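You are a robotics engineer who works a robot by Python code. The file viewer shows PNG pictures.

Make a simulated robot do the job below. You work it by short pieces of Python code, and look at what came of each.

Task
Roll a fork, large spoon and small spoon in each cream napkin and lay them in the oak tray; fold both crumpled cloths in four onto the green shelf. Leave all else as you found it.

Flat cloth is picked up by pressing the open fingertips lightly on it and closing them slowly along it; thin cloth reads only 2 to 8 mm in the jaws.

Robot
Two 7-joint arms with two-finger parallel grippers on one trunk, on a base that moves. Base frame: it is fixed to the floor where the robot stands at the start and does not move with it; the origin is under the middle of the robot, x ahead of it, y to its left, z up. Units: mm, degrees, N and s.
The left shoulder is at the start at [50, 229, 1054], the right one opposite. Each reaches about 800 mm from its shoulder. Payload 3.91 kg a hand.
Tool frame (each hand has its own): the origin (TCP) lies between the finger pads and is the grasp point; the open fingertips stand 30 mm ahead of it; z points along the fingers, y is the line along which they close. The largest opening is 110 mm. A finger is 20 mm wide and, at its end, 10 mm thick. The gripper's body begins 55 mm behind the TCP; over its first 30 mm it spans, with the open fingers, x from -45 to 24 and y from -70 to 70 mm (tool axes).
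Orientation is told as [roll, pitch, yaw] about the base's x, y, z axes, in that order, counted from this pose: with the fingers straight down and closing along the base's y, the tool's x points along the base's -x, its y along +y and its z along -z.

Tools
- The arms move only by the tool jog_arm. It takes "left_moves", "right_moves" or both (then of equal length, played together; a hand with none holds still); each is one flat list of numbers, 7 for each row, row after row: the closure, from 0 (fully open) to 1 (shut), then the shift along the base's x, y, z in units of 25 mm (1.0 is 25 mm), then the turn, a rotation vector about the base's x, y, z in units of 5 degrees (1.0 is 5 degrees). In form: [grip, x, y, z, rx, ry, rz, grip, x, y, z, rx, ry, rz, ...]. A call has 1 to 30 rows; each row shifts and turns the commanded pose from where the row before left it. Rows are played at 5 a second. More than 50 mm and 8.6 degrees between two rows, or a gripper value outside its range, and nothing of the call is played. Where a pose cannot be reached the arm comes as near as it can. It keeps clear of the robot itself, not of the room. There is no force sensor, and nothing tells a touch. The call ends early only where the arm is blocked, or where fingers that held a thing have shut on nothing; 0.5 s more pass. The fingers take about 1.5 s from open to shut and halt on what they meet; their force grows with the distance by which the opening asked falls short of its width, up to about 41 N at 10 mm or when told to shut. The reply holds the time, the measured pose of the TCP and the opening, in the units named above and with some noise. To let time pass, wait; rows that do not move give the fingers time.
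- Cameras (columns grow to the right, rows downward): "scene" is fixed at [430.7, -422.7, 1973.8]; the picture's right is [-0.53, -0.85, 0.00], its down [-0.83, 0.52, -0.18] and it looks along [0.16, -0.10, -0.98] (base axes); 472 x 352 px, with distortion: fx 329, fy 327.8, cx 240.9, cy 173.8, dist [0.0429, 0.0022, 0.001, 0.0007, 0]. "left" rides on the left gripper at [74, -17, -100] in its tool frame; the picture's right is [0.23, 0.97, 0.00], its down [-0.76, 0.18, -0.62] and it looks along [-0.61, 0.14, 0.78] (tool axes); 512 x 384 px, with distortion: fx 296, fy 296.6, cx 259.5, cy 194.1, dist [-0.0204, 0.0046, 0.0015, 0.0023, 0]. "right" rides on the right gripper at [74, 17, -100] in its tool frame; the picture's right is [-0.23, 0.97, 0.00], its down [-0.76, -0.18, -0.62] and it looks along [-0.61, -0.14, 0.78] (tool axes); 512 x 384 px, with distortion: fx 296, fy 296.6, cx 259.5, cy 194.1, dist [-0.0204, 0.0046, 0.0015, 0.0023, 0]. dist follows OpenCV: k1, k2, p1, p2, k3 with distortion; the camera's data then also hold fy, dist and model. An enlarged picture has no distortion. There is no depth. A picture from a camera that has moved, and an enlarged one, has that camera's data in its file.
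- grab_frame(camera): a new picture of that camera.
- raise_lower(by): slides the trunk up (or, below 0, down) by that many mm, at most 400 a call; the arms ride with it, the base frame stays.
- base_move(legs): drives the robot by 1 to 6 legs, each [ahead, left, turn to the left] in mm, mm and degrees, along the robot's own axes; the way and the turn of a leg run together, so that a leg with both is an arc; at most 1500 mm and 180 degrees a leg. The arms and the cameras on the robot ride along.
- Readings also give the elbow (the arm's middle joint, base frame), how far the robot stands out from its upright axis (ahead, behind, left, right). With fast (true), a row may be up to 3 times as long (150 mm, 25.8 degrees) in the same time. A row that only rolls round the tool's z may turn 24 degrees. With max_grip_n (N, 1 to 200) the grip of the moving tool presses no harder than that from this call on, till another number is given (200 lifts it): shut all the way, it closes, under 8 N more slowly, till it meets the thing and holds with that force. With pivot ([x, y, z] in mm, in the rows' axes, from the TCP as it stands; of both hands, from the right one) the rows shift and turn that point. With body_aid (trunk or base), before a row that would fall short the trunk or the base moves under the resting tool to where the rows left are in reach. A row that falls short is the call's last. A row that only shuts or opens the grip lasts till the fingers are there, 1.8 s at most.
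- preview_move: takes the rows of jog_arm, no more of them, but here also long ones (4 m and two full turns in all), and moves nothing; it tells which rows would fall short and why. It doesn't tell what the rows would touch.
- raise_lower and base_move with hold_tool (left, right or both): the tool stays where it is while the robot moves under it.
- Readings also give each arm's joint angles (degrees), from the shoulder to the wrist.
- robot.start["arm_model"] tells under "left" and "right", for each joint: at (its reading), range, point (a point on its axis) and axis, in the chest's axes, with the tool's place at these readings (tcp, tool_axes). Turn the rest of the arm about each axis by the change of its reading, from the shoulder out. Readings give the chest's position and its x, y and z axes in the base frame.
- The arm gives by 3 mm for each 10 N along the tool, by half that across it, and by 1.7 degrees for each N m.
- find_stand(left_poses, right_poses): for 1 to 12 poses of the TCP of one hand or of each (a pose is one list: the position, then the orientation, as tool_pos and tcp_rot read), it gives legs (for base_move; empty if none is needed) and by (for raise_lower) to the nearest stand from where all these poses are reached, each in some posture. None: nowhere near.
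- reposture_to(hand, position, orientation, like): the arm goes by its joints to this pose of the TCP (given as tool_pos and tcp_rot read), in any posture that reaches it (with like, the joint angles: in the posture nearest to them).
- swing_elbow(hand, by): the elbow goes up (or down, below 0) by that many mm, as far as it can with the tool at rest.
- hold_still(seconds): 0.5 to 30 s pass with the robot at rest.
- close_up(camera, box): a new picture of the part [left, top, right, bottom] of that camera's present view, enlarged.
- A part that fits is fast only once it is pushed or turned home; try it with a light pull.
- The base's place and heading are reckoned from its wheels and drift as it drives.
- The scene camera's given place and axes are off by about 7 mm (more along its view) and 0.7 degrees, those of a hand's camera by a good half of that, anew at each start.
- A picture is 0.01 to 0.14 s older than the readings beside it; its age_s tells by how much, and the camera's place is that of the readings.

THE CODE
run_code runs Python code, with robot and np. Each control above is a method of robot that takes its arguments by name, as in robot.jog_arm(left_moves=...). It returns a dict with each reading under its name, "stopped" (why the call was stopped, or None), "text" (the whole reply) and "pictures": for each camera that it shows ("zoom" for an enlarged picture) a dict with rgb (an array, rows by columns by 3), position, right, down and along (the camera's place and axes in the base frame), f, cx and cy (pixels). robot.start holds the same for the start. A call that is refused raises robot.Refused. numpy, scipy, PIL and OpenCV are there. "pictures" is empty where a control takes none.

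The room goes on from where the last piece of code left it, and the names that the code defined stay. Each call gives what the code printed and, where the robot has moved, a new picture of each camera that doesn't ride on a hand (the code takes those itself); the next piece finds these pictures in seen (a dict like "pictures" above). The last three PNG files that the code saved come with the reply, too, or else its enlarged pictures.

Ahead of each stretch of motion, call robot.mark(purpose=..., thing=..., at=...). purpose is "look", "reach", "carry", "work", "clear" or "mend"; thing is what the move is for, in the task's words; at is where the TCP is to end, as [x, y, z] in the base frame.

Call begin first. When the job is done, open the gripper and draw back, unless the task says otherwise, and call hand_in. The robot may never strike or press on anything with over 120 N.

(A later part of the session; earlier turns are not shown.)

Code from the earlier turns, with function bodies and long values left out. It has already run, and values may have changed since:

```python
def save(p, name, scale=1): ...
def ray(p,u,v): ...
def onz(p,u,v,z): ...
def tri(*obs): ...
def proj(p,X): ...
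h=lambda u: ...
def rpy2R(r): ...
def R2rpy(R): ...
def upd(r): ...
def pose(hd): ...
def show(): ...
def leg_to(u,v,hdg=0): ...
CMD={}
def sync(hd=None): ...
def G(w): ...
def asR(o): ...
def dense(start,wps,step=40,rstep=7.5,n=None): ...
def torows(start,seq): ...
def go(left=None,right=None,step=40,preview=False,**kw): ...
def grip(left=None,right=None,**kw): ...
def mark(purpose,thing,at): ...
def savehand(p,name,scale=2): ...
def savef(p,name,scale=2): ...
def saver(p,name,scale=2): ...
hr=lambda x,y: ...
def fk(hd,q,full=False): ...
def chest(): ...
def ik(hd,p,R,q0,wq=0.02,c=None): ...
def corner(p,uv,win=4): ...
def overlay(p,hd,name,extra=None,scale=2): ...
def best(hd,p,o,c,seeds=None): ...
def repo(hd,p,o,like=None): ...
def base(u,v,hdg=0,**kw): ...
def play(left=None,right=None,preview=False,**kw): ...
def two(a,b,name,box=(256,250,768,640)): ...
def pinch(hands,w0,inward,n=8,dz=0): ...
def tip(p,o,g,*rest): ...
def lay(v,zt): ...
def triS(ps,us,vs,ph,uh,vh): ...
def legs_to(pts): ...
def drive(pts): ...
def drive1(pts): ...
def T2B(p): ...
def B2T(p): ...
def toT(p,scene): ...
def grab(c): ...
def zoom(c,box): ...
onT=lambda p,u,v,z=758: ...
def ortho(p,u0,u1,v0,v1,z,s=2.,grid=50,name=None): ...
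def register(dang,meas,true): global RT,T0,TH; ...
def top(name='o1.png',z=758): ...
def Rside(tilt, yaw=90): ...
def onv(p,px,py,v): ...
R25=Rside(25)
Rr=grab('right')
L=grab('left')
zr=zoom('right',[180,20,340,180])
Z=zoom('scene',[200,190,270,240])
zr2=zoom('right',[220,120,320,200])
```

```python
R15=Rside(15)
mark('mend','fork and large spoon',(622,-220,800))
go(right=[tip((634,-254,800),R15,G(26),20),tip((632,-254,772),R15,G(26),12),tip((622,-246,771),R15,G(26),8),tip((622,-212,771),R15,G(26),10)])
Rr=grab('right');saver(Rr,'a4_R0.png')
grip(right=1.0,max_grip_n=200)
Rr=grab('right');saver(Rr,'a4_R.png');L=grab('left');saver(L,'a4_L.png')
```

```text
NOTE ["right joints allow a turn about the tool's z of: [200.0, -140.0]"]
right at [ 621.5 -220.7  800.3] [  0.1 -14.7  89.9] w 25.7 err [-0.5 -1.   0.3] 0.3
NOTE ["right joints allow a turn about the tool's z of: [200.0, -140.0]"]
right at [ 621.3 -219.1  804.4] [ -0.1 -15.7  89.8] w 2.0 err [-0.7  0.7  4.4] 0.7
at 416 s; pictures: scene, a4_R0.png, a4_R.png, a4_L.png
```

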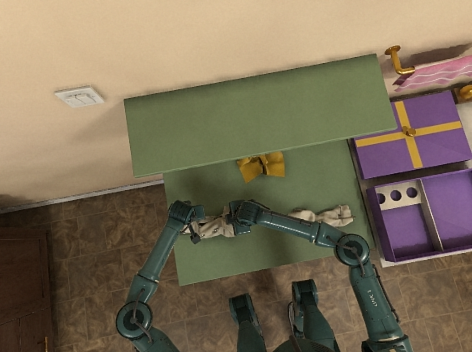

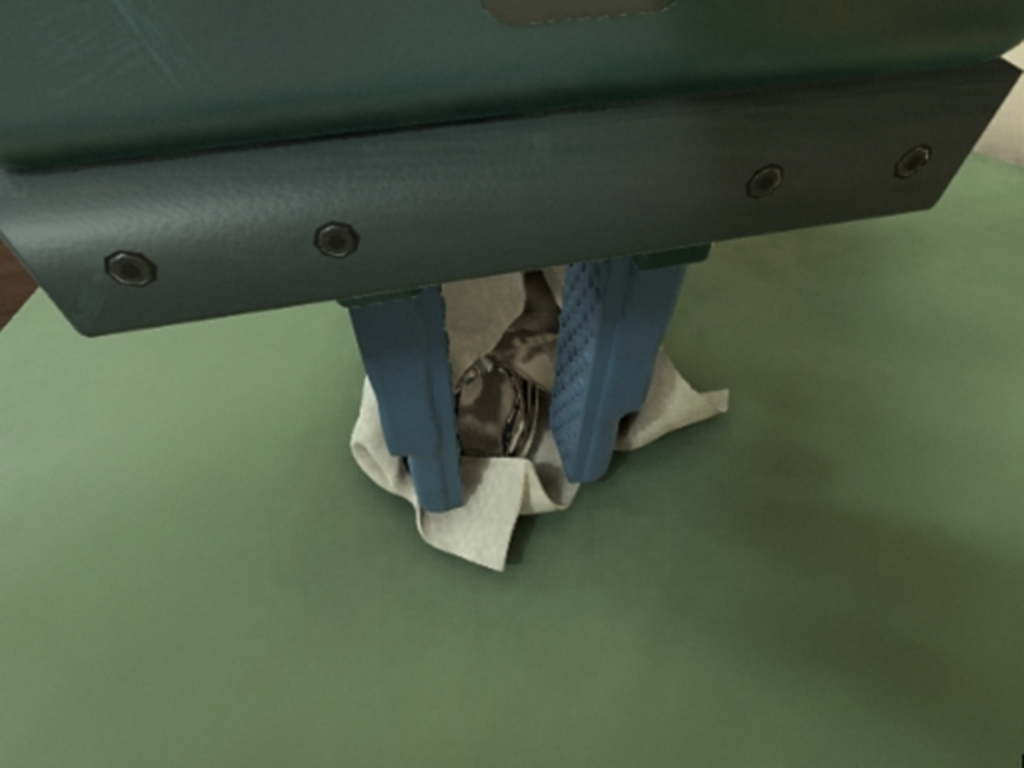

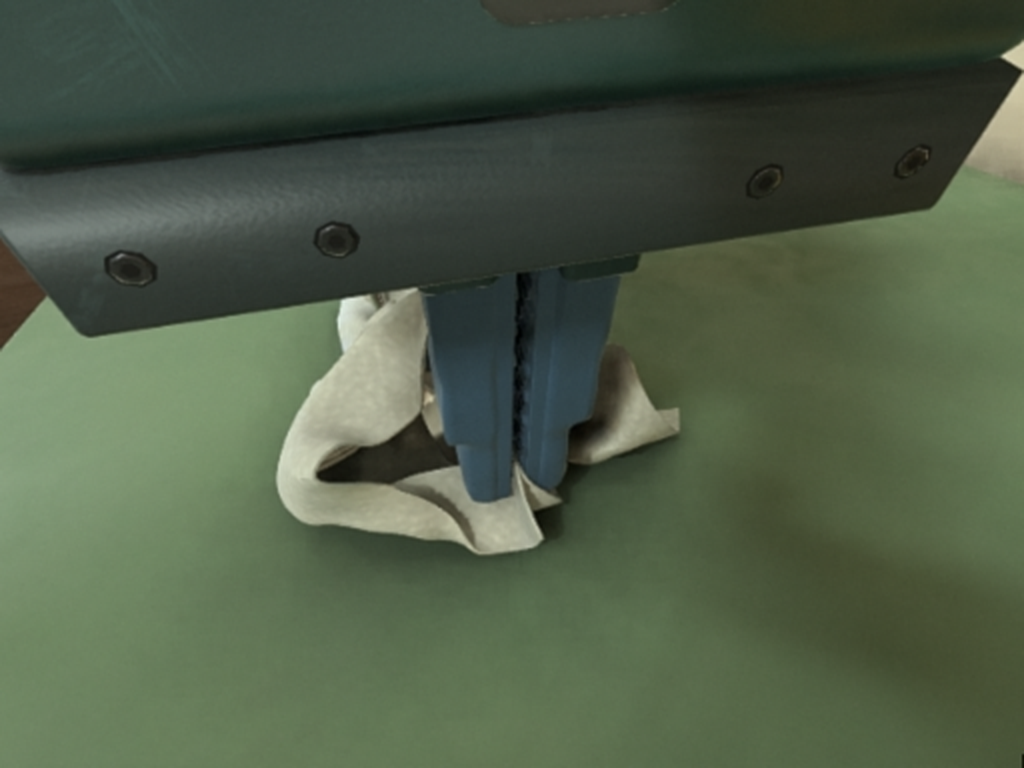

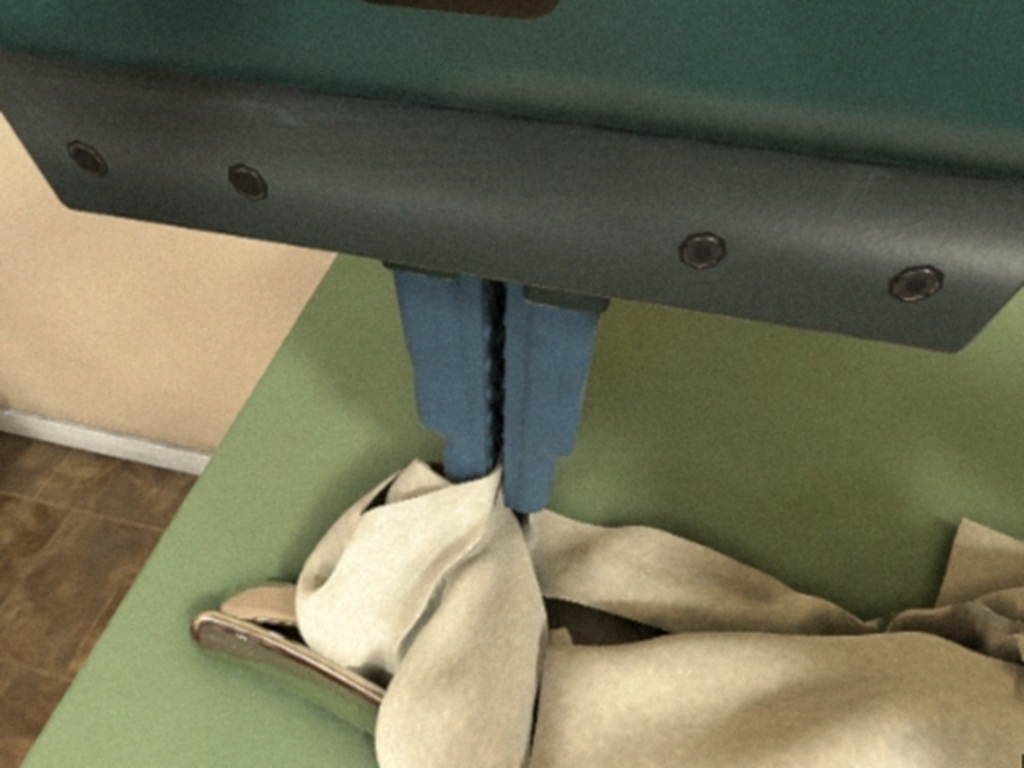

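```python
mark('mend','cream napkin',(660,-320,920))
go(left=[((660,-78,840),(0,0,0),1.0,15),((660,-90,920),(0,0,0),1.0,20)],
   right=[((635,-265,840),Rside(15),1.0,15),((660,-325,920),Rside(15),1.0,20)])
Rr=grab('right');saver(Rr,'a5_R.png');L=grab('left');saver(L,'a5_L.png')
Z=zoom('scene',[170,185,290,275]);save(Z,'a5_Z.png',2)
```

```text
NOTE ["left joints allow a turn about the tool's z of: [20.0, -330.0]", "right joints allow a turn about the tool's z of: [230.0, -130.0]"]
left at [659.5 -98.7 920.3] [-1.5 -0.1  0. ] w 3.0 err [-0.5 -8.7  0.3] 1.5
right at [ 656.6 -317.8  921.6] [  0.3 -16.5  90.5] w 1.7 err [-3.4  7.2  1.6] 1.6
at 420 s; pictures: scene, a5_R.png, a5_L.png, a5_Z.png
```

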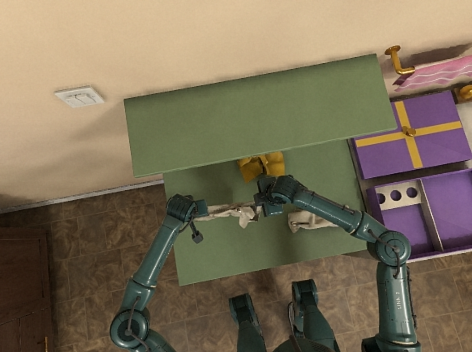

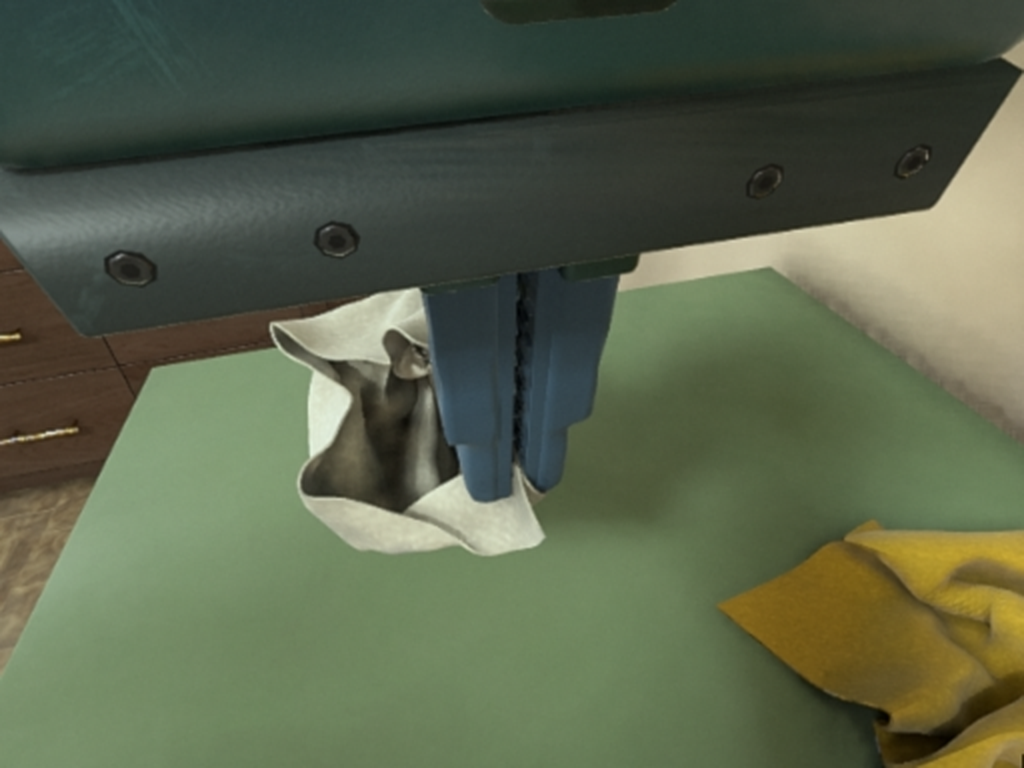

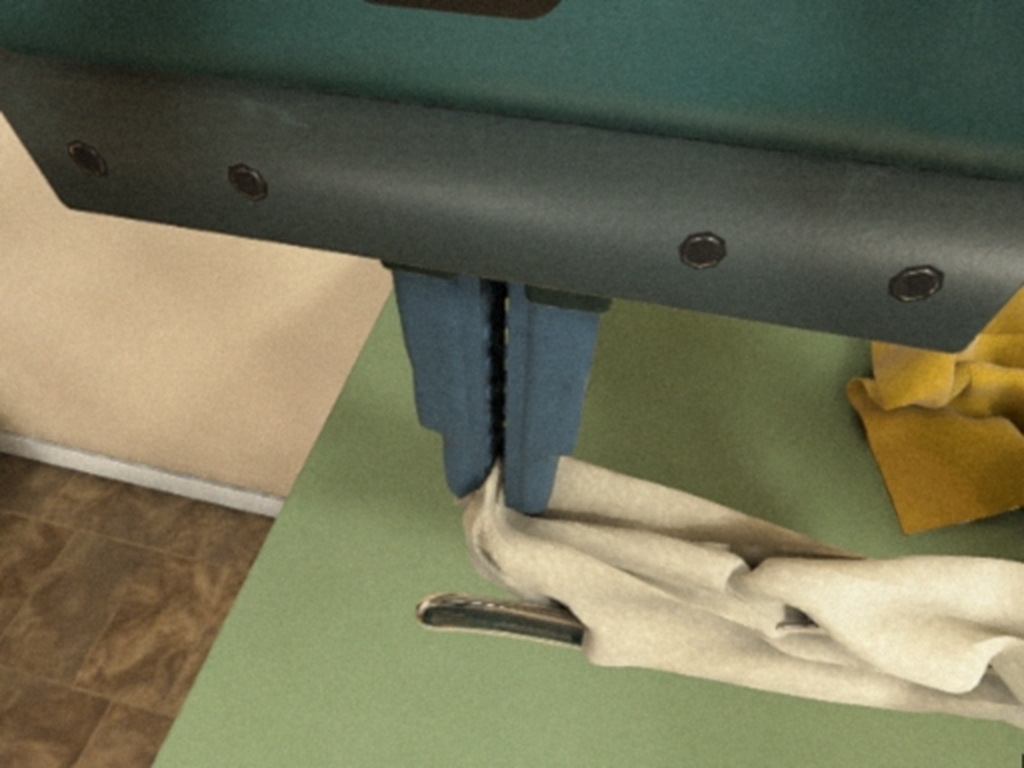

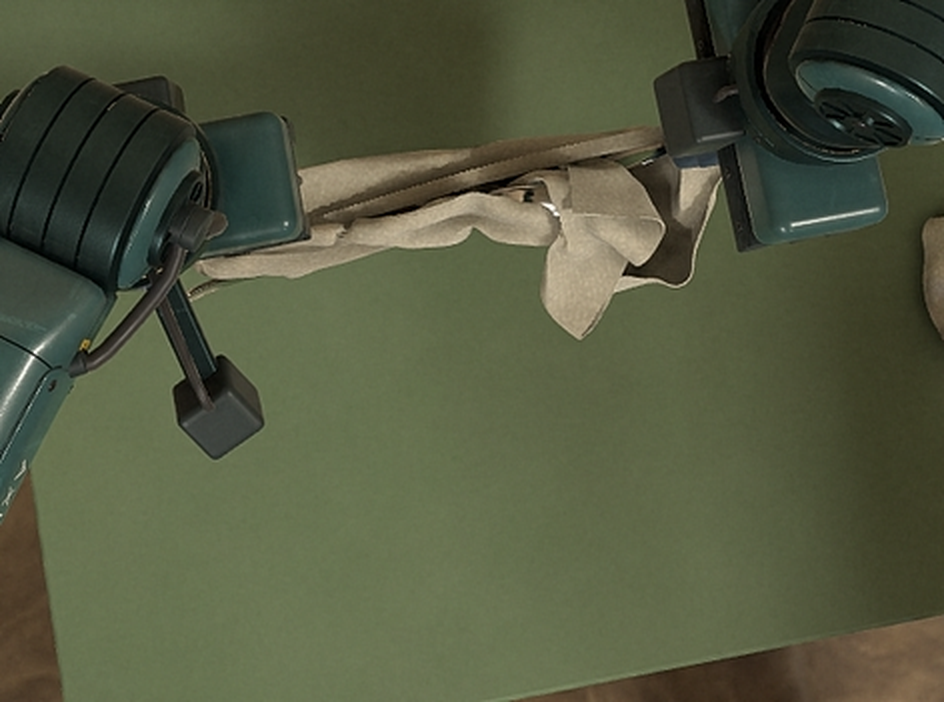

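```python
mark('mend','cream napkin',(690,-300,805))
go(left=[((660,-97,910),(0,0,0),1.0,10),((665,-97,850),(0,0,0),1.0,20),((690,-97,805),(0,0,0),1.0,15)],
   right=[((660,-305,910),Rside(15),1.0,10),((665,-303,850),Rside(15),1.0,20),((690,-303,805),Rside(15),1.0,15)])
go(right=[((690,-303,805),Rside(15),G(30),1),((680,-320,850),Rside(12),G(40),20),((630,-340,880),Rside(5),G(40))])
Rr=grab('right');saver(Rr,'a6_R.png');L=grab('left');saver(L,'a6_L.png')
Z=zoom('scene',[185,180,285,250]); ortho(Z,560,750,-350,-20,770,3,grid=20,name='a6_top.png')
```

```text
NOTE ["left joints allow a turn about the tool's z of: [20.0, -330.0]", "right joints allow a turn about the tool's z of: [220.0, -120.0]"]
left at [689.6 -98.6 805. ] [-0.2  0.  -0. ] w 2.6 err [-0.4 -1.6  0. ] 0.2
right at [ 689.3 -302.4  806.7] [  0.1 -15.3  89.9] w 1.7 err [-0.7  0.6  1.7] 0.3
NOTE ["right joints allow a turn about the tool's z of: [220.0, -140.0]"]
right at [ 629.4 -341.1  880.4] [-0.2 -4.9 89.8] w 40.3 err [-0.6 -1.1  0.4] 0.3
at 424 s; pictures: scene, a6_R.png, a6_L.png, a6_top.png
```

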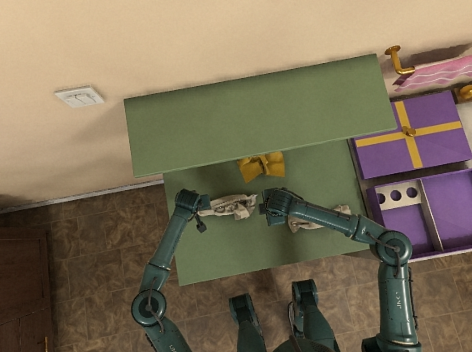

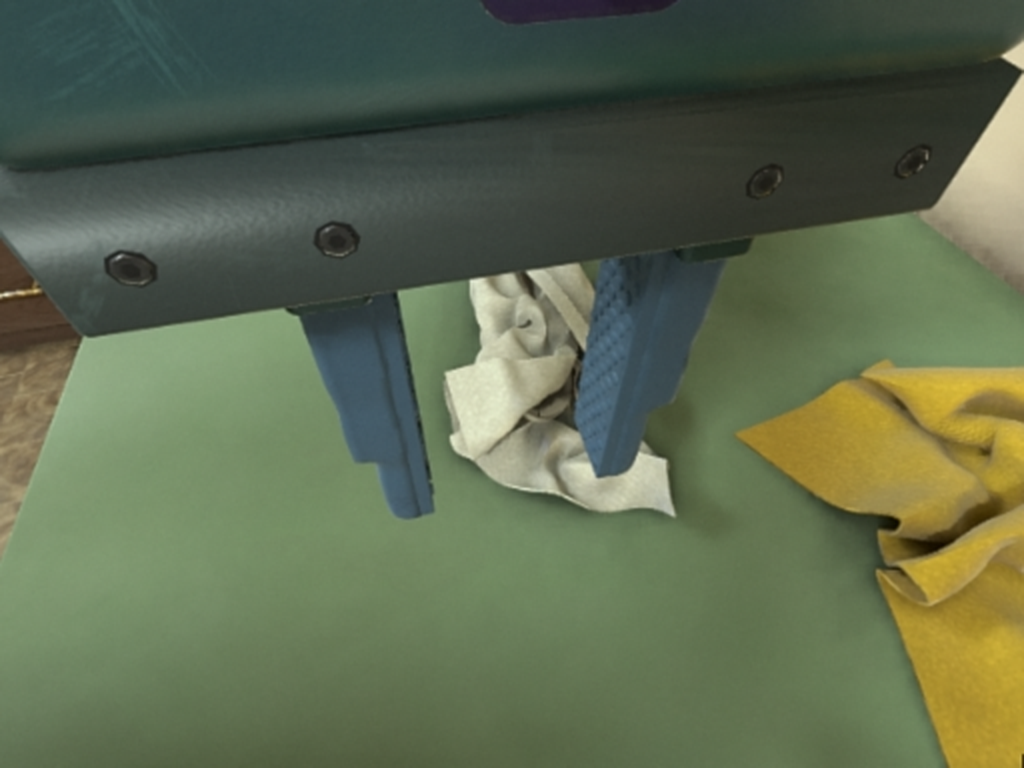

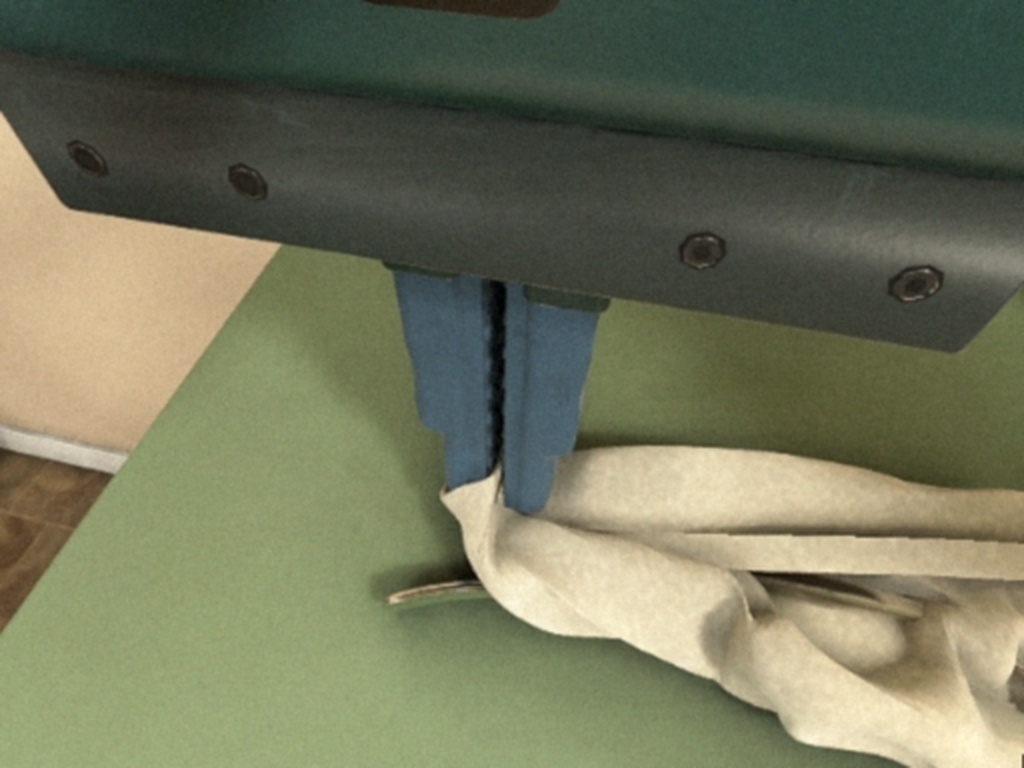

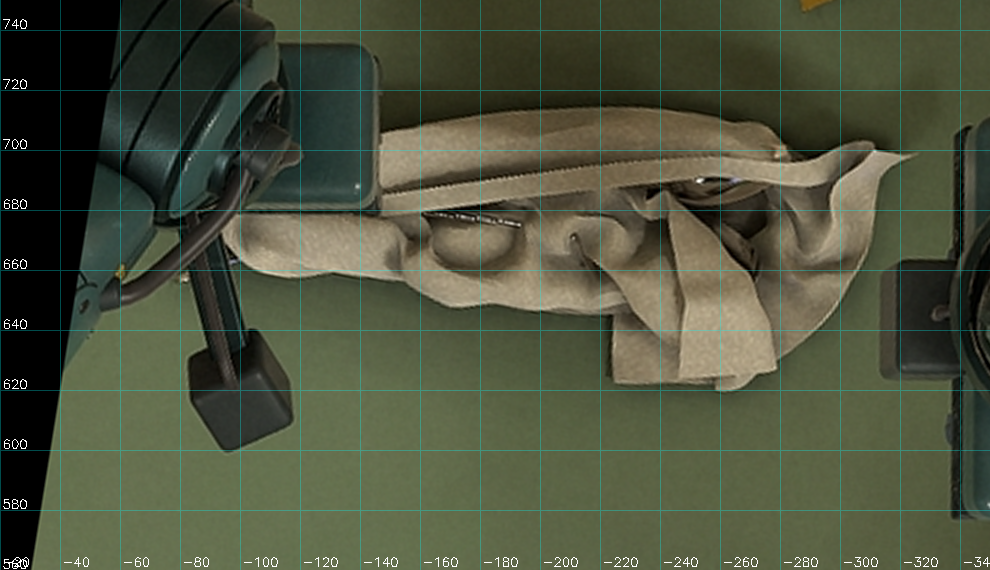

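```python
zr=zoom('right',[170,115,310,235]); saver(zr,'a6_z.png',2)
Z=zoom('scene',[220,185,265,225]); ortho(Z,600,720,-335,-195,775,7,grid=20,name='a6_top2.png')
```

```text
at 424 s; pictures: a6_z.png, a6_top2.png
```

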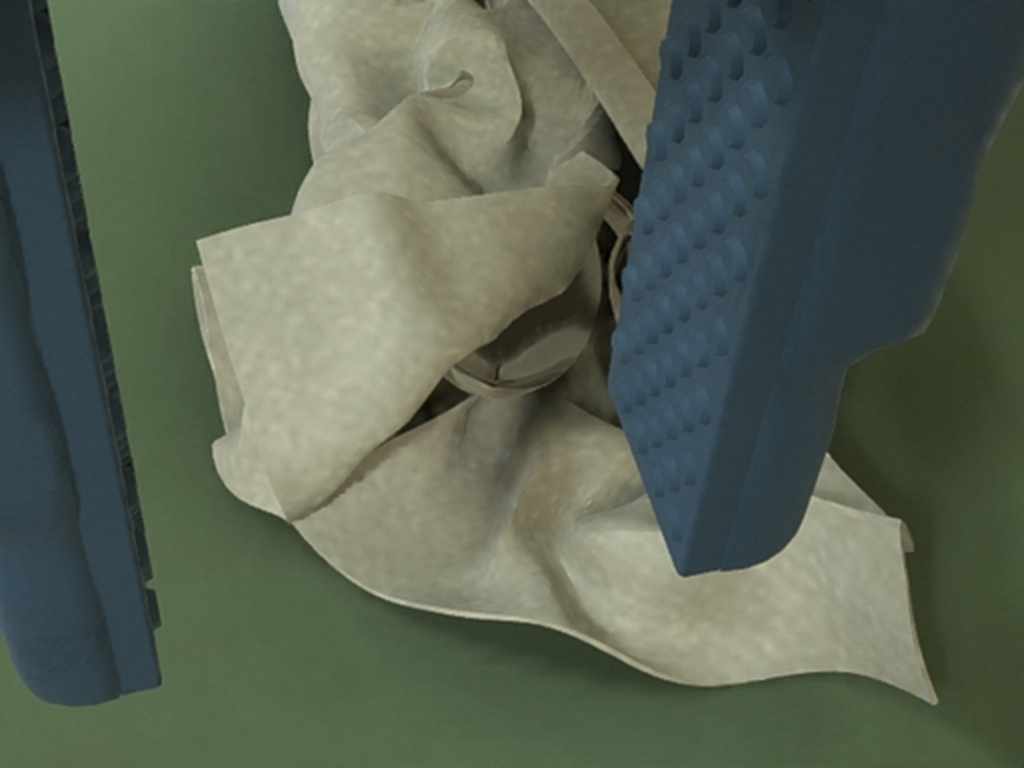

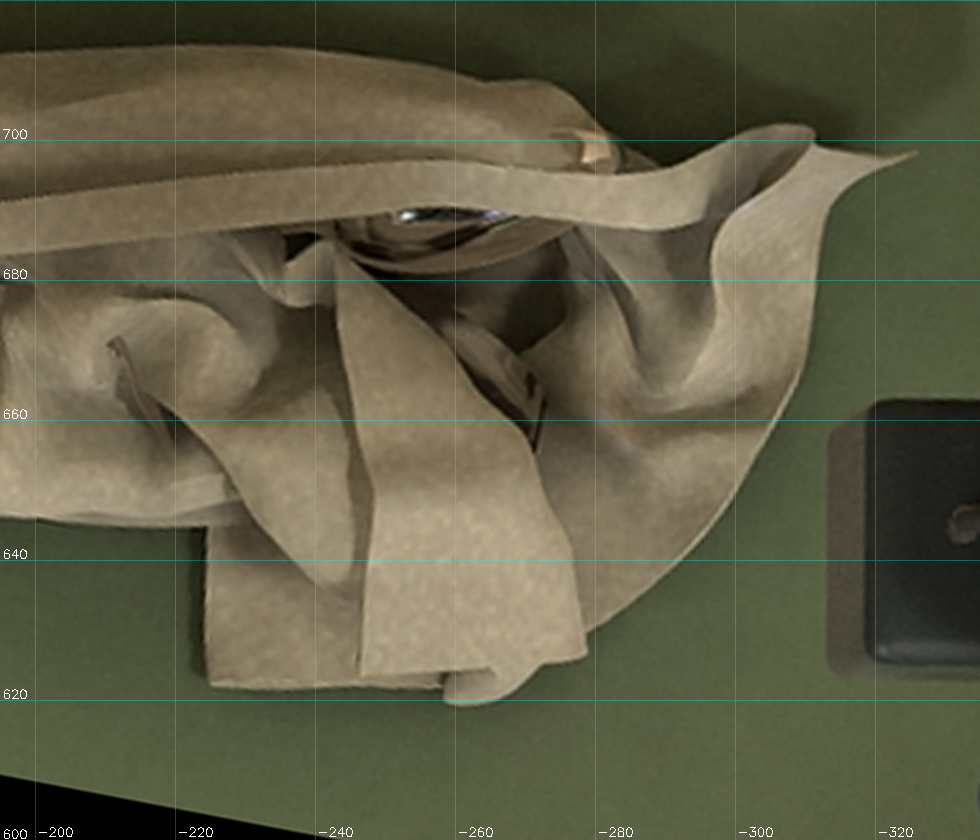

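```python
def tri2(p,px,X):
    """ray of hand picture p through px, and scene ray through table-frame point X"""
    c1=np.array(p['position']); d1=onT(p,*px,758)-c1; c2=np.array(Z['position']); d2=np.array(X,float)-c2
    A=np.stack([d1,-d2],1); t=np.linalg.lstsq(A,c2-c1,rcond=None)[0]; a=c1+t[0]*d1; b=c2+t[1]*d2
    return a.round(1),round(np.linalg.norm(a-b),1)
print('flap',tri2(zr,hr(197,241),(624,-246,775)))
print('flap2',tri2(zr,hr(292,520),(626,-279,775)))
print('ridge',tri2(zr,hr(385,195),(650,-248,775)))
print('low',tri2(zr,hr(192,268),(622,-225,775)))
print('tail',tri2(zr,hr(935,702),(698,-326,775)))
print('bowl',tri2(zr,hr(500,392),(657,-273,775)))
```

```text
flap (array([ 624.7, -245.9,  792.1]), np.float64(1.5))
flap2 (array([ 629.8, -279.3,  772. ]), np.float64(3.7))
ridge (array([ 650.1, -248. ,  796.5]), np.float64(1.7))
low (array([ 625. , -225. ,  765.1]), np.float64(2.5))
tail (array([ 697.8, -325.9,  775.6]), np.float64(0.2))
bowl (array([ 659.3, -273.4,  782.4]), np.float64(3.0))
at 424 s; pictures: none, as the robot has not moved
```

```python
Rq=Rside(8,0)
mark('mend','cream napkin',(630,-260,808))
go(right=[tip((625,-275,830),Rq,G(42),30),tip((629,-257,805),Rq,G(42),20),tip((629,-257,778),Rq,G(42),12)])
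Rr=grab('right');saver(Rr,'a7_R0.png')
play(right=[(CMD['right'][0],Rq,G(w)) for w in (30,20,10,0,0,0)],max_grip_n=40)
Rr=grab('right');saver(Rr,'a7_R.png')
```

```text
NOTE ["right joints allow a turn about the tool's z of: [110.0, -230.0]"]
right at [ 628.3 -261.9  808.4] [ 8.1 -0.2 -0.3] w 40.3 err [-0.7 -0.8  0.7] 0.4
NOTE ["right joints allow a turn about the tool's z of: [110.0, -230.0]"]
right at [ 628.1 -261.9  808.1] [ 8.1 -0.2 -0.3] w 2.3 err [-0.9 -0.7  0.4] 0.4
at 444 s; pictures: scene, a7_R0.png, a7_R.png
```

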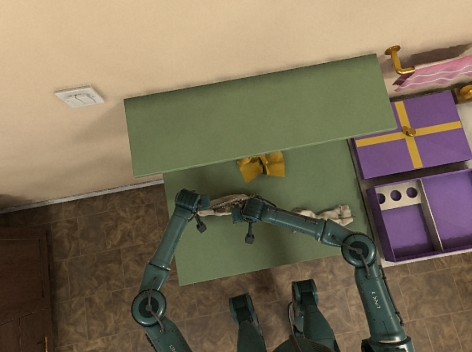

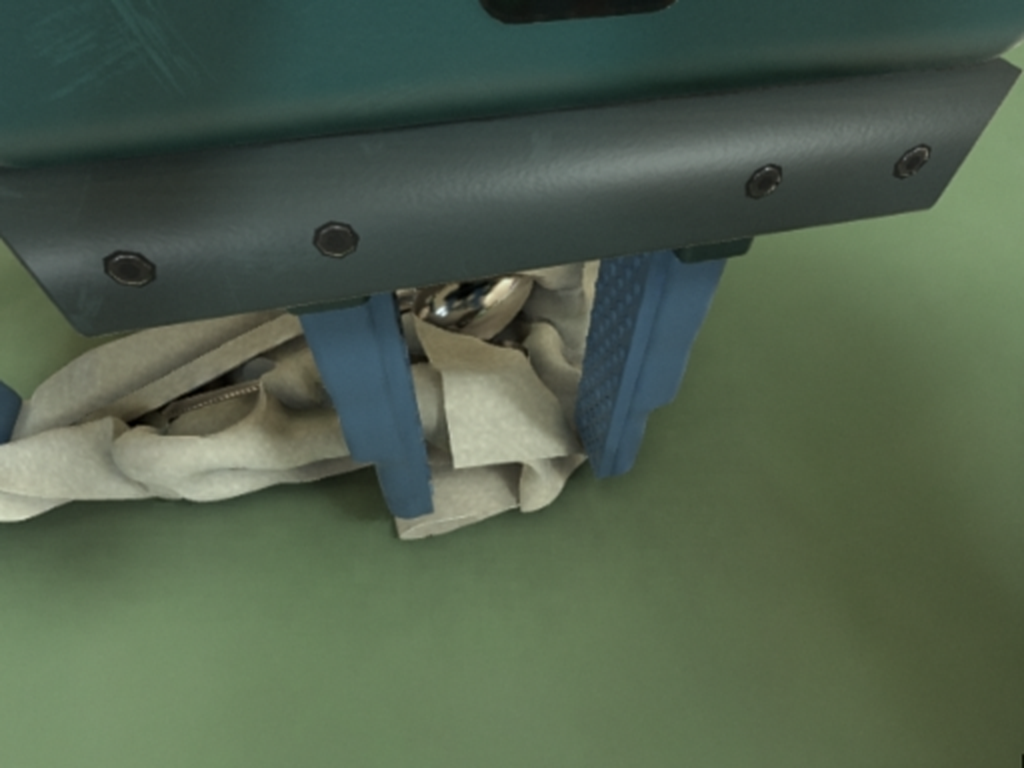

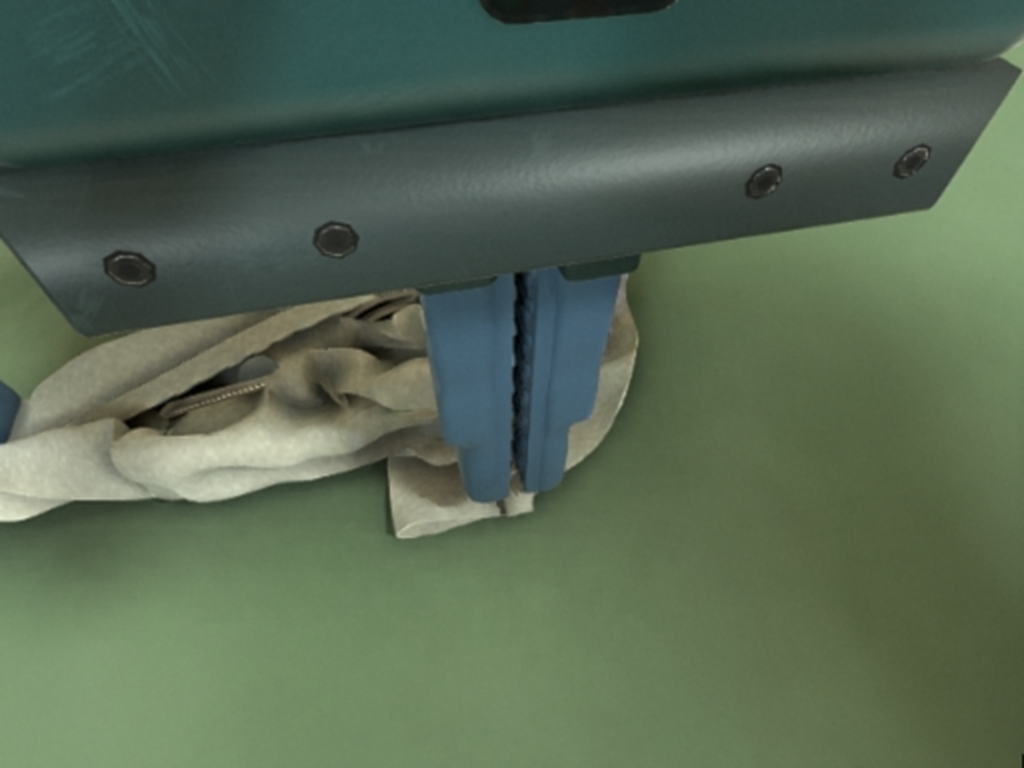

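```python
def tension():
    d=CMD['right'][0]-CMD['left'][0]; d/=np.linalg.norm(d)
    return float((pose('left')[0]-CMD['left'][0])@d-(pose('right')[0]-CMD['right'][0])@d)
def spread(step,n,lim=6):
    for i in range(n):
        p,R,g=CMD['right']; d=p-CMD['left'][0]; d/=np.linalg.norm(d)
        play(right=[(p+d*step/2,R,g),(p+d*step,R,g)])
        t=tension(); print('sep',np.linalg.norm(pose('left')[0]-pose('right')[0]).round(),'tension mm',round(t,1))
        if t>lim: break
mark('mend','cream napkin',(640,-400,860))
go(left=[((660,-85,840),(0,0,0),1.0,15),((650,-80,860),(0,0,0),1.0,15)],right=[((632,-280,840),Rq,1.0,15),((640,-300,860),Rq,1.0,15)],max_grip_n=40)
print(tension())
if tension()<6: spread(16,6)
Rr=grab('right');saver(Rr,'a8_R.png');L=grab('left');saver(L,'a8_L.png')
Z=zoom('scene',[170,175,310,280]);save(Z,'a8_Z.png',2)
```

```text
NOTE ["left joints allow a turn about the tool's z of: [20.0, -320.0]", "right joints allow a turn about the tool's z of: [120.0, -230.0]"]
left at [649.4 -82.3 860.1] [-0.5 -0.   0.1] w 2.3 err [-0.6 -2.3  0.1] 0.5
right at [ 637.5 -298.7  860.5] [ 8.4  0.  -0.1] w 2.6 err [-2.5  1.3  0.5] 0.4
3.515821833956769
NOTE ["right joints allow a turn about the tool's z of: [120.0, -230.0]"]
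right at [ 637.  -312.5  860.6] [ 8.6 -0.1  0.1] w 2.6 err [-2.3  3.5  0.6] 0.6
sep 229.0 tension mm 7.6
at 449 s; pictures: scene, a8_R.png, a8_L.png, a8_Z.png
```

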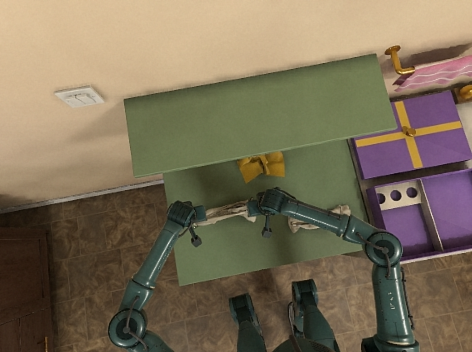

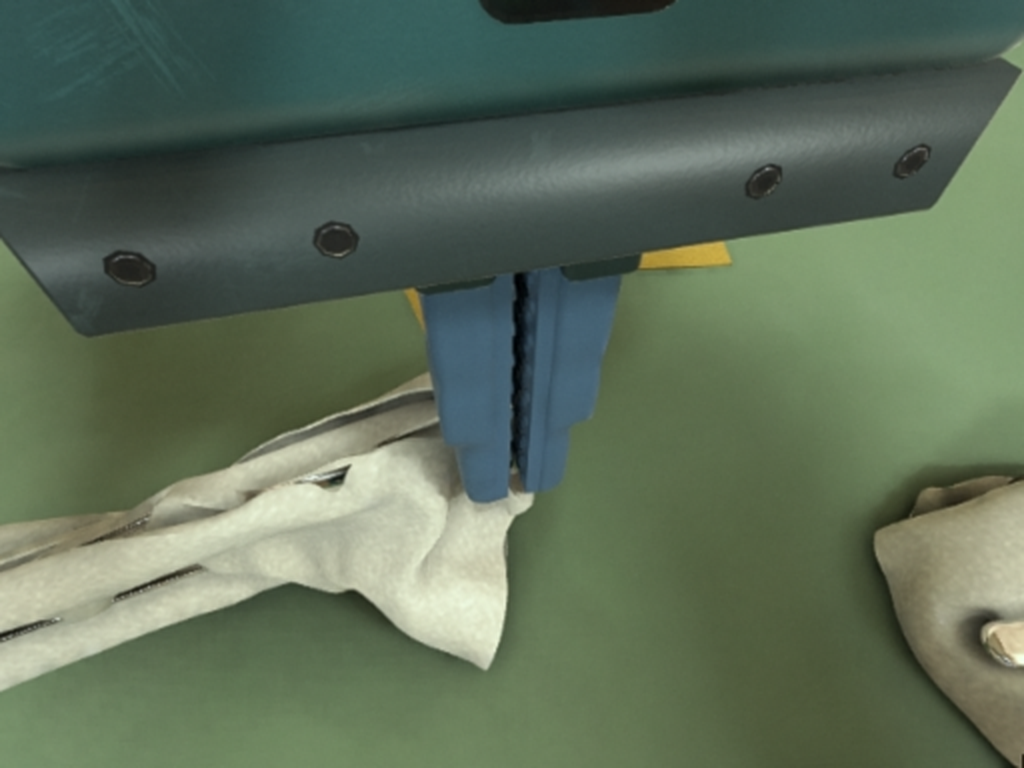

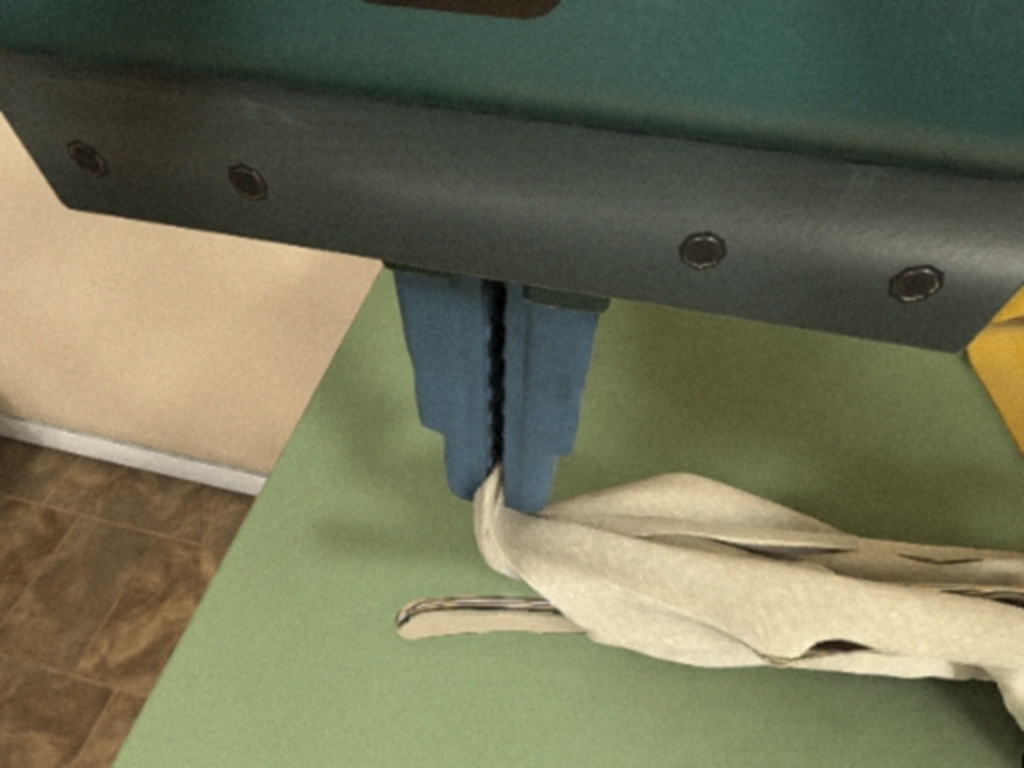

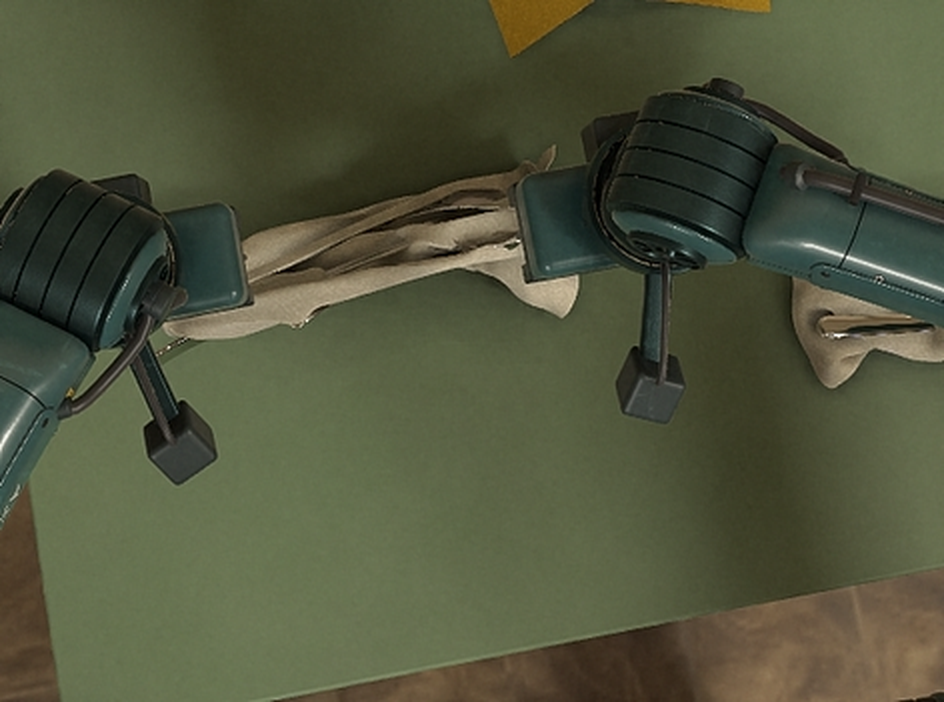

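```python
mark('mend','cream napkin',(590,-225,800))
go(left=[((652,-84,850),(0,0,0),1.0,10),((665,-88,808),(0,0,0),1.0,15),((665,-88,806),(0,0,0),1.0,1)],
   right=[((640,-296,850),Rq,1.0,10),((640,-296,810),Rq,1.0,15),((605,-275,812),Rq,1.0,15),((575,-240,800),Rq,1.0,15)])
Rr=grab('right');saver(Rr,'a9_R.png')
Z=zoom('scene',[185,180,285,250]); ortho(Z,540,750,-350,-20,775,3,grid=20,name='a9_top.png')
```

```text
NOTE ["left joints allow a turn about the tool's z of: [20.0, -320.0]", "right joints allow a turn about the tool's z of: [100.0, -240.0]"]
left at [664.3 -88.1 805.3] [0. 0. 0.] w 2.3 err [-0.7 -0.1 -0.7] 0.0
right at [ 574.5 -240.1  800.8] [ 8.1 -0.2 -0.3] w 2.3 err [-0.5 -0.1  0.8] 0.4
at 451 s; pictures: scene, a9_R.png, a9_top.png
```

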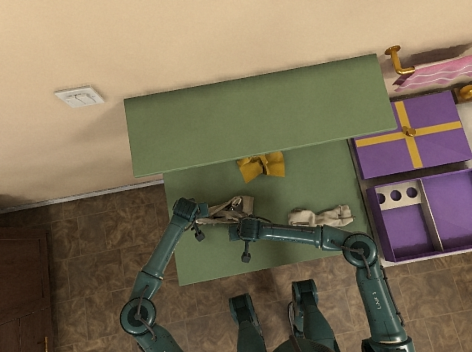

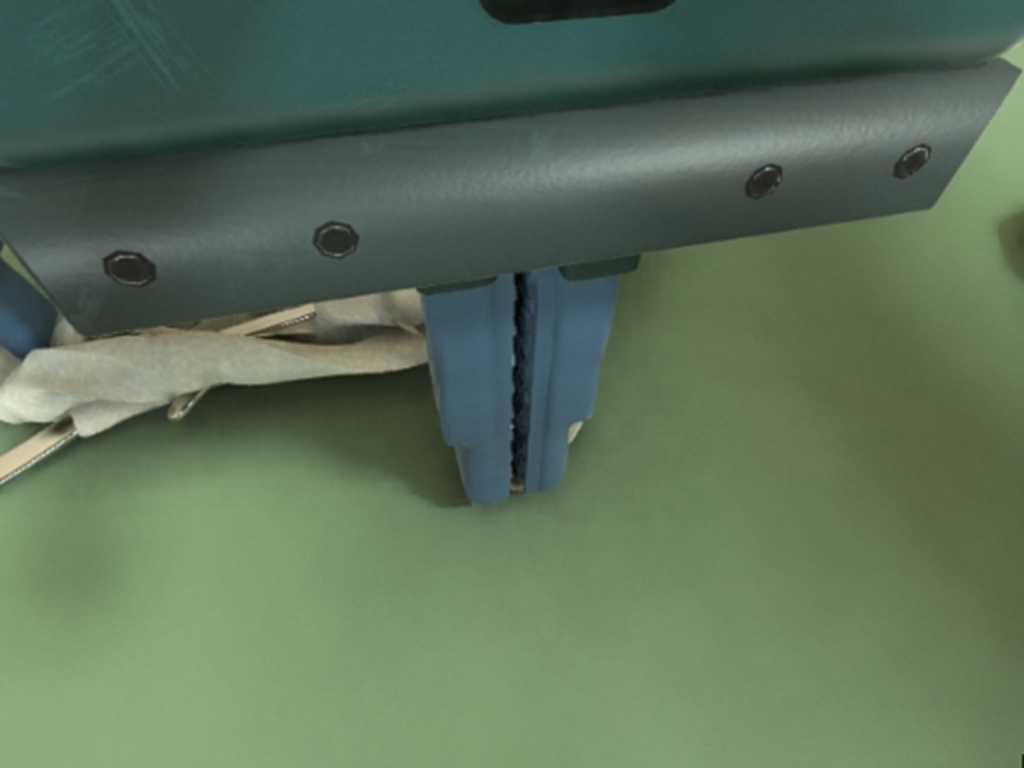

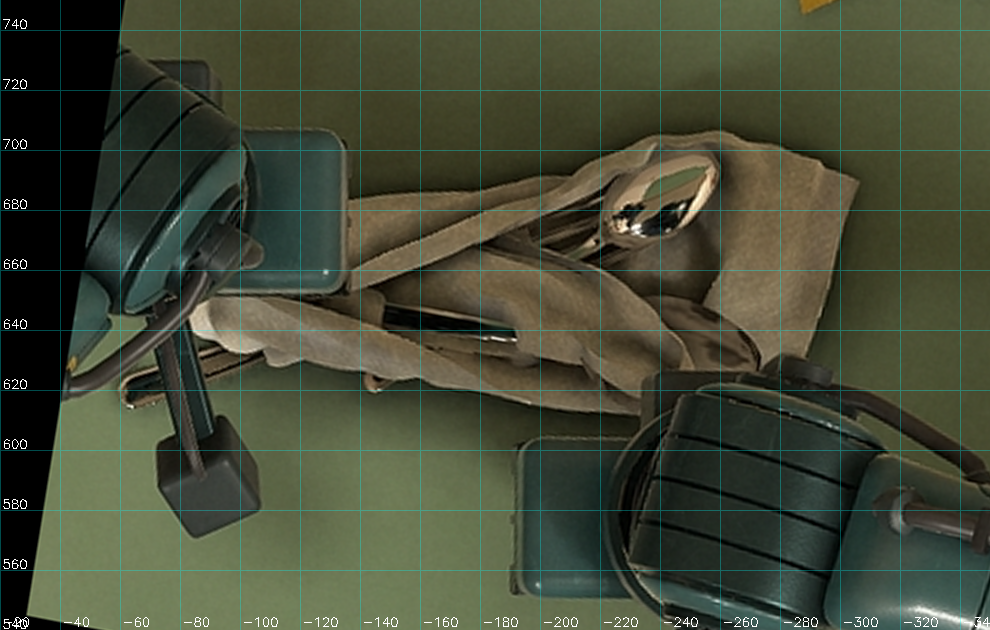

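```python
mark('mend','small spoon',(695,-262,860))
go(right=[((575,-240,800),Rq,G(28),1),((578,-250,845),Rq,G(35),20),((660,-290,865),(0,0,90),G(45)),((695,-275,860),(0,0,120),G(45))])
Rr=grab('right');saver(Rr,'b1_R.png')
zr=zoom('right',[150,70,350,220]); saver(zr,'b1_z.png',2)
Z=zoom('scene',[200,185,265,235]); ortho(Z,570,730,-320,-100,775,4.5,grid=20,name='b1_top.png')
```

```text
NOTE ["right joints allow a turn about the tool's z of: [250.0, -90.0]"]
right at [ 693.9 -275.2  859.7] [  0.3   0.1 120. ] w 44.6 err [-1.1 -0.2 -0.3] 0.3
at 456 s; pictures: scene, b1_R.png, b1_z.png, b1_top.png
```

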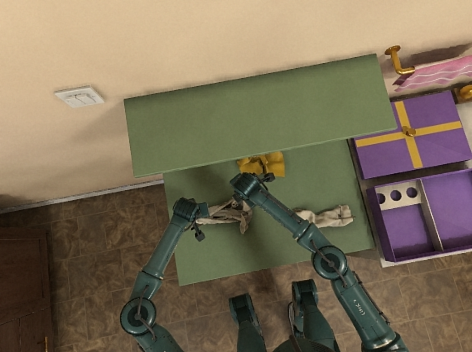

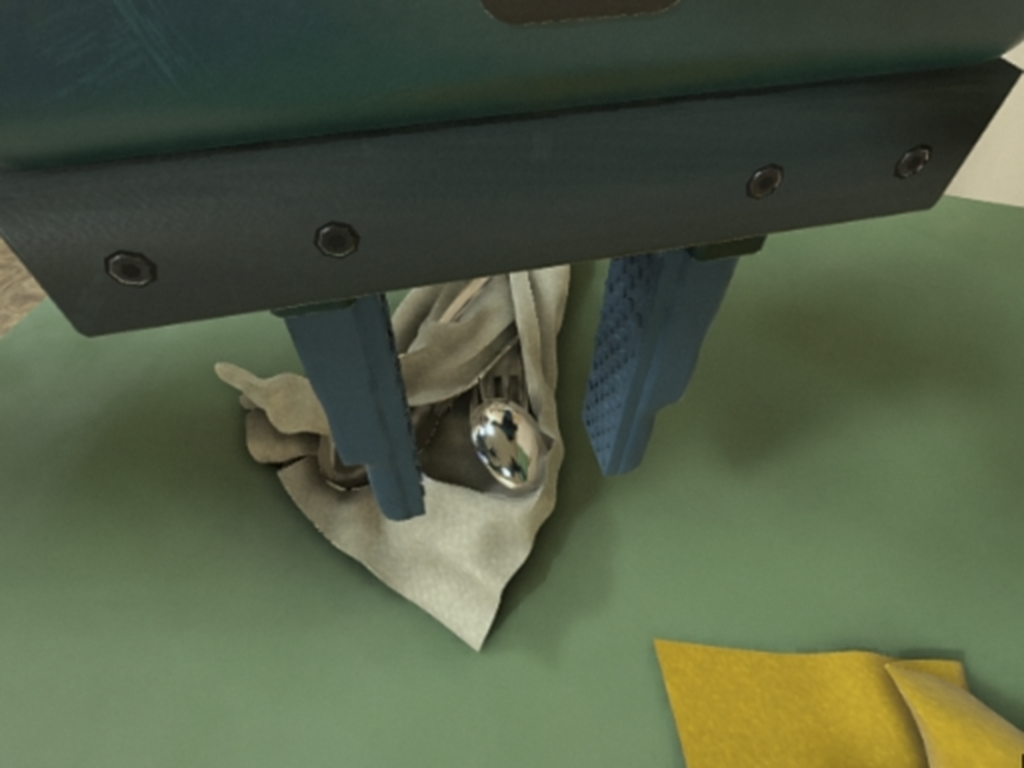

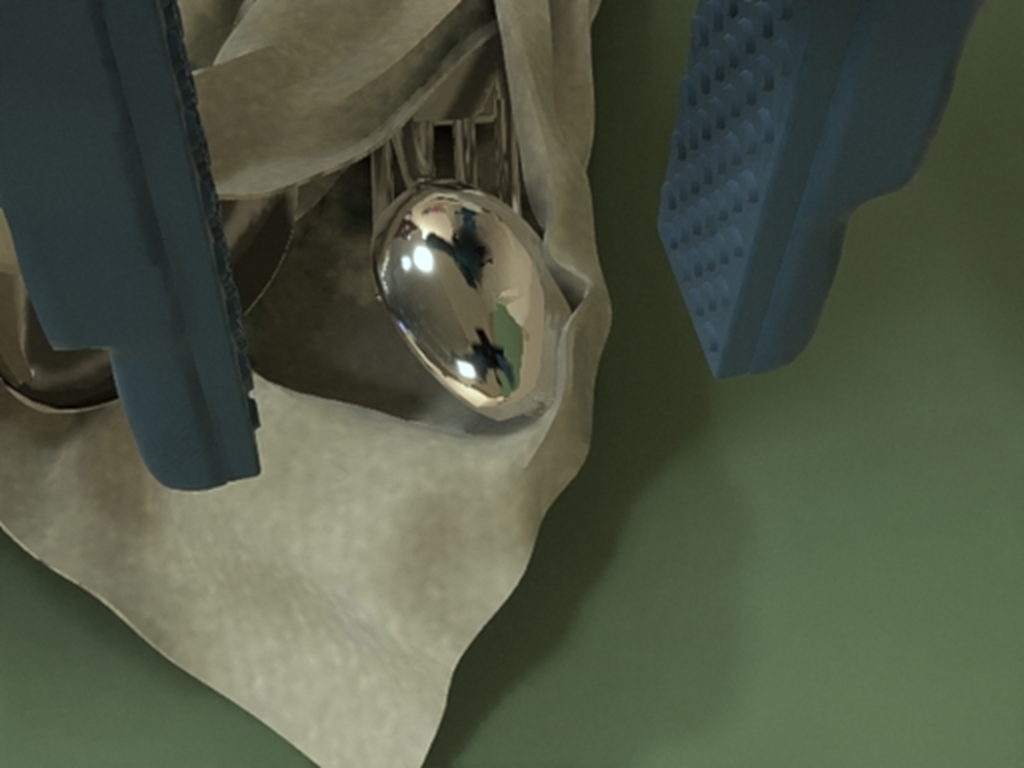

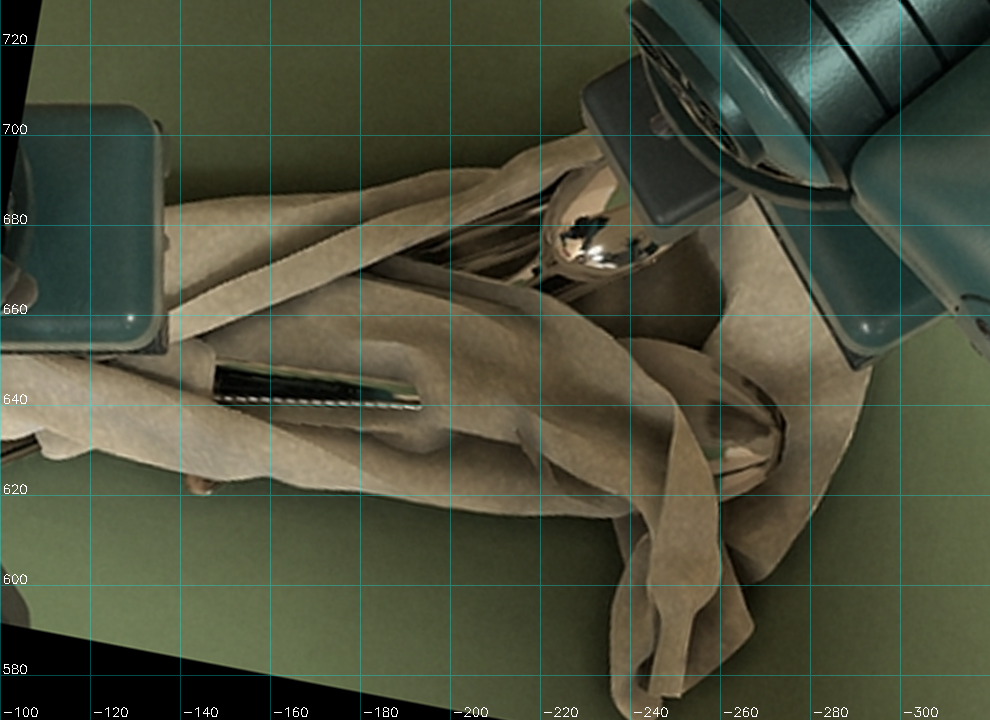

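```python
print('tip',tri2(zr,hr(510,418),(697,-258,775)))
print('neck',tri2(zr,hr(420,182),(671,-222,775)))
print('forkroot',tri2(zr,hr(445,122),(671,-201,775)))
print('tailcorner',tri2(Rr,hr(480,650),(690,-306,775)))
print('Lbowl',tri2(zr,hr(50,410),(630,-274,775)))
for nm,(x,y) in dict(L=(375,275),R=(562,320),wall=(585,290),wall2=(607,320)).items():
    print(nm,[onT(zr,*hr(x,y),z).round() for z in (765,775,785,795)])
```

```text
tip (array([ 695. , -258.2,  784.1]), np.float64(1.1))
neck (array([ 671. , -221.9,  779. ]), np.float64(0.4))
forkroot (array([ 668.7, -202.1,  768.9]), np.float64(3.1))
tailcorner (array([ 694.5, -304.3,  762.7]), np.float64(4.0))
Lbowl (array([ 633.2, -270.5,  774.8]), np.float64(4.7))
L [array([ 666., -231.,  765.]), array([ 669., -237.,  775.]), array([ 671., -243.,  785.]), array([ 674., -249.,  795.])]
R [array([ 696., -231.,  765.]), array([ 697., -237.,  775.]), array([ 698., -243.,  785.]), array([ 699., -249.,  795.])]
wall [array([ 698., -224.,  765.]), array([ 699., -231.,  775.]), array([ 700., -237.,  785.]), array([ 701., -243.,  795.])]
wall2 [array([ 702., -229.,  765.]), array([ 703., -235.,  775.]), array([ 704., -241.,  785.]), array([ 704., -247.,  795.])]
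at 456 s; pictures: none, as the robot has not moved
```

```python
mark('mend','small spoon',(684,-240,802))
go(right=[((684.5,-240,830),(0,0,123),G(35),20),((684.5,-240,802),(0,0,123),G(35),10)])
zr=zoom('right',[170,90,330,210]); saver(zr,'b2_z.png',2)
```

```text
Traceback (most recent call last):
  File "code131", line 2, in <module>
    go(right=[((684.5,-240,830),(0,0,123),G(35),20),((684.5,-240,802),(0,0,123),G(35),10)])
    ~~^^^^^^^^^^^^^^^^^^^^^^^^^^^^^^^^^^^^^^^^^^^^^^^^^^^^^^^^^^^^^^^^^^^^^^^^^^^^^^^^^^^^^
  File "code7", line 58, in go
    return play(preview=preview,**s,**kw)
  File "code36", line 10, in play
    if 'every row' not in r['text'] and not force: raise RuntimeError('not played: '+r['text'])
                                                   ^^^^^^^^^^^^^^^^^^^^^^^^^^^^^^^^^^^^^^^^^^^^
RuntimeError: not played: right hand would fall short: row 3, 6 (row 3: joint 2 at its end (1 is at the shoulder); short by 7.0 mm and 1.0 degrees; the last pose is in reach with the trunk moved by -50.0 mm; with body_aid the robot looks for a place from which the rows are in reach)
at 456 s; pictures: scene
```

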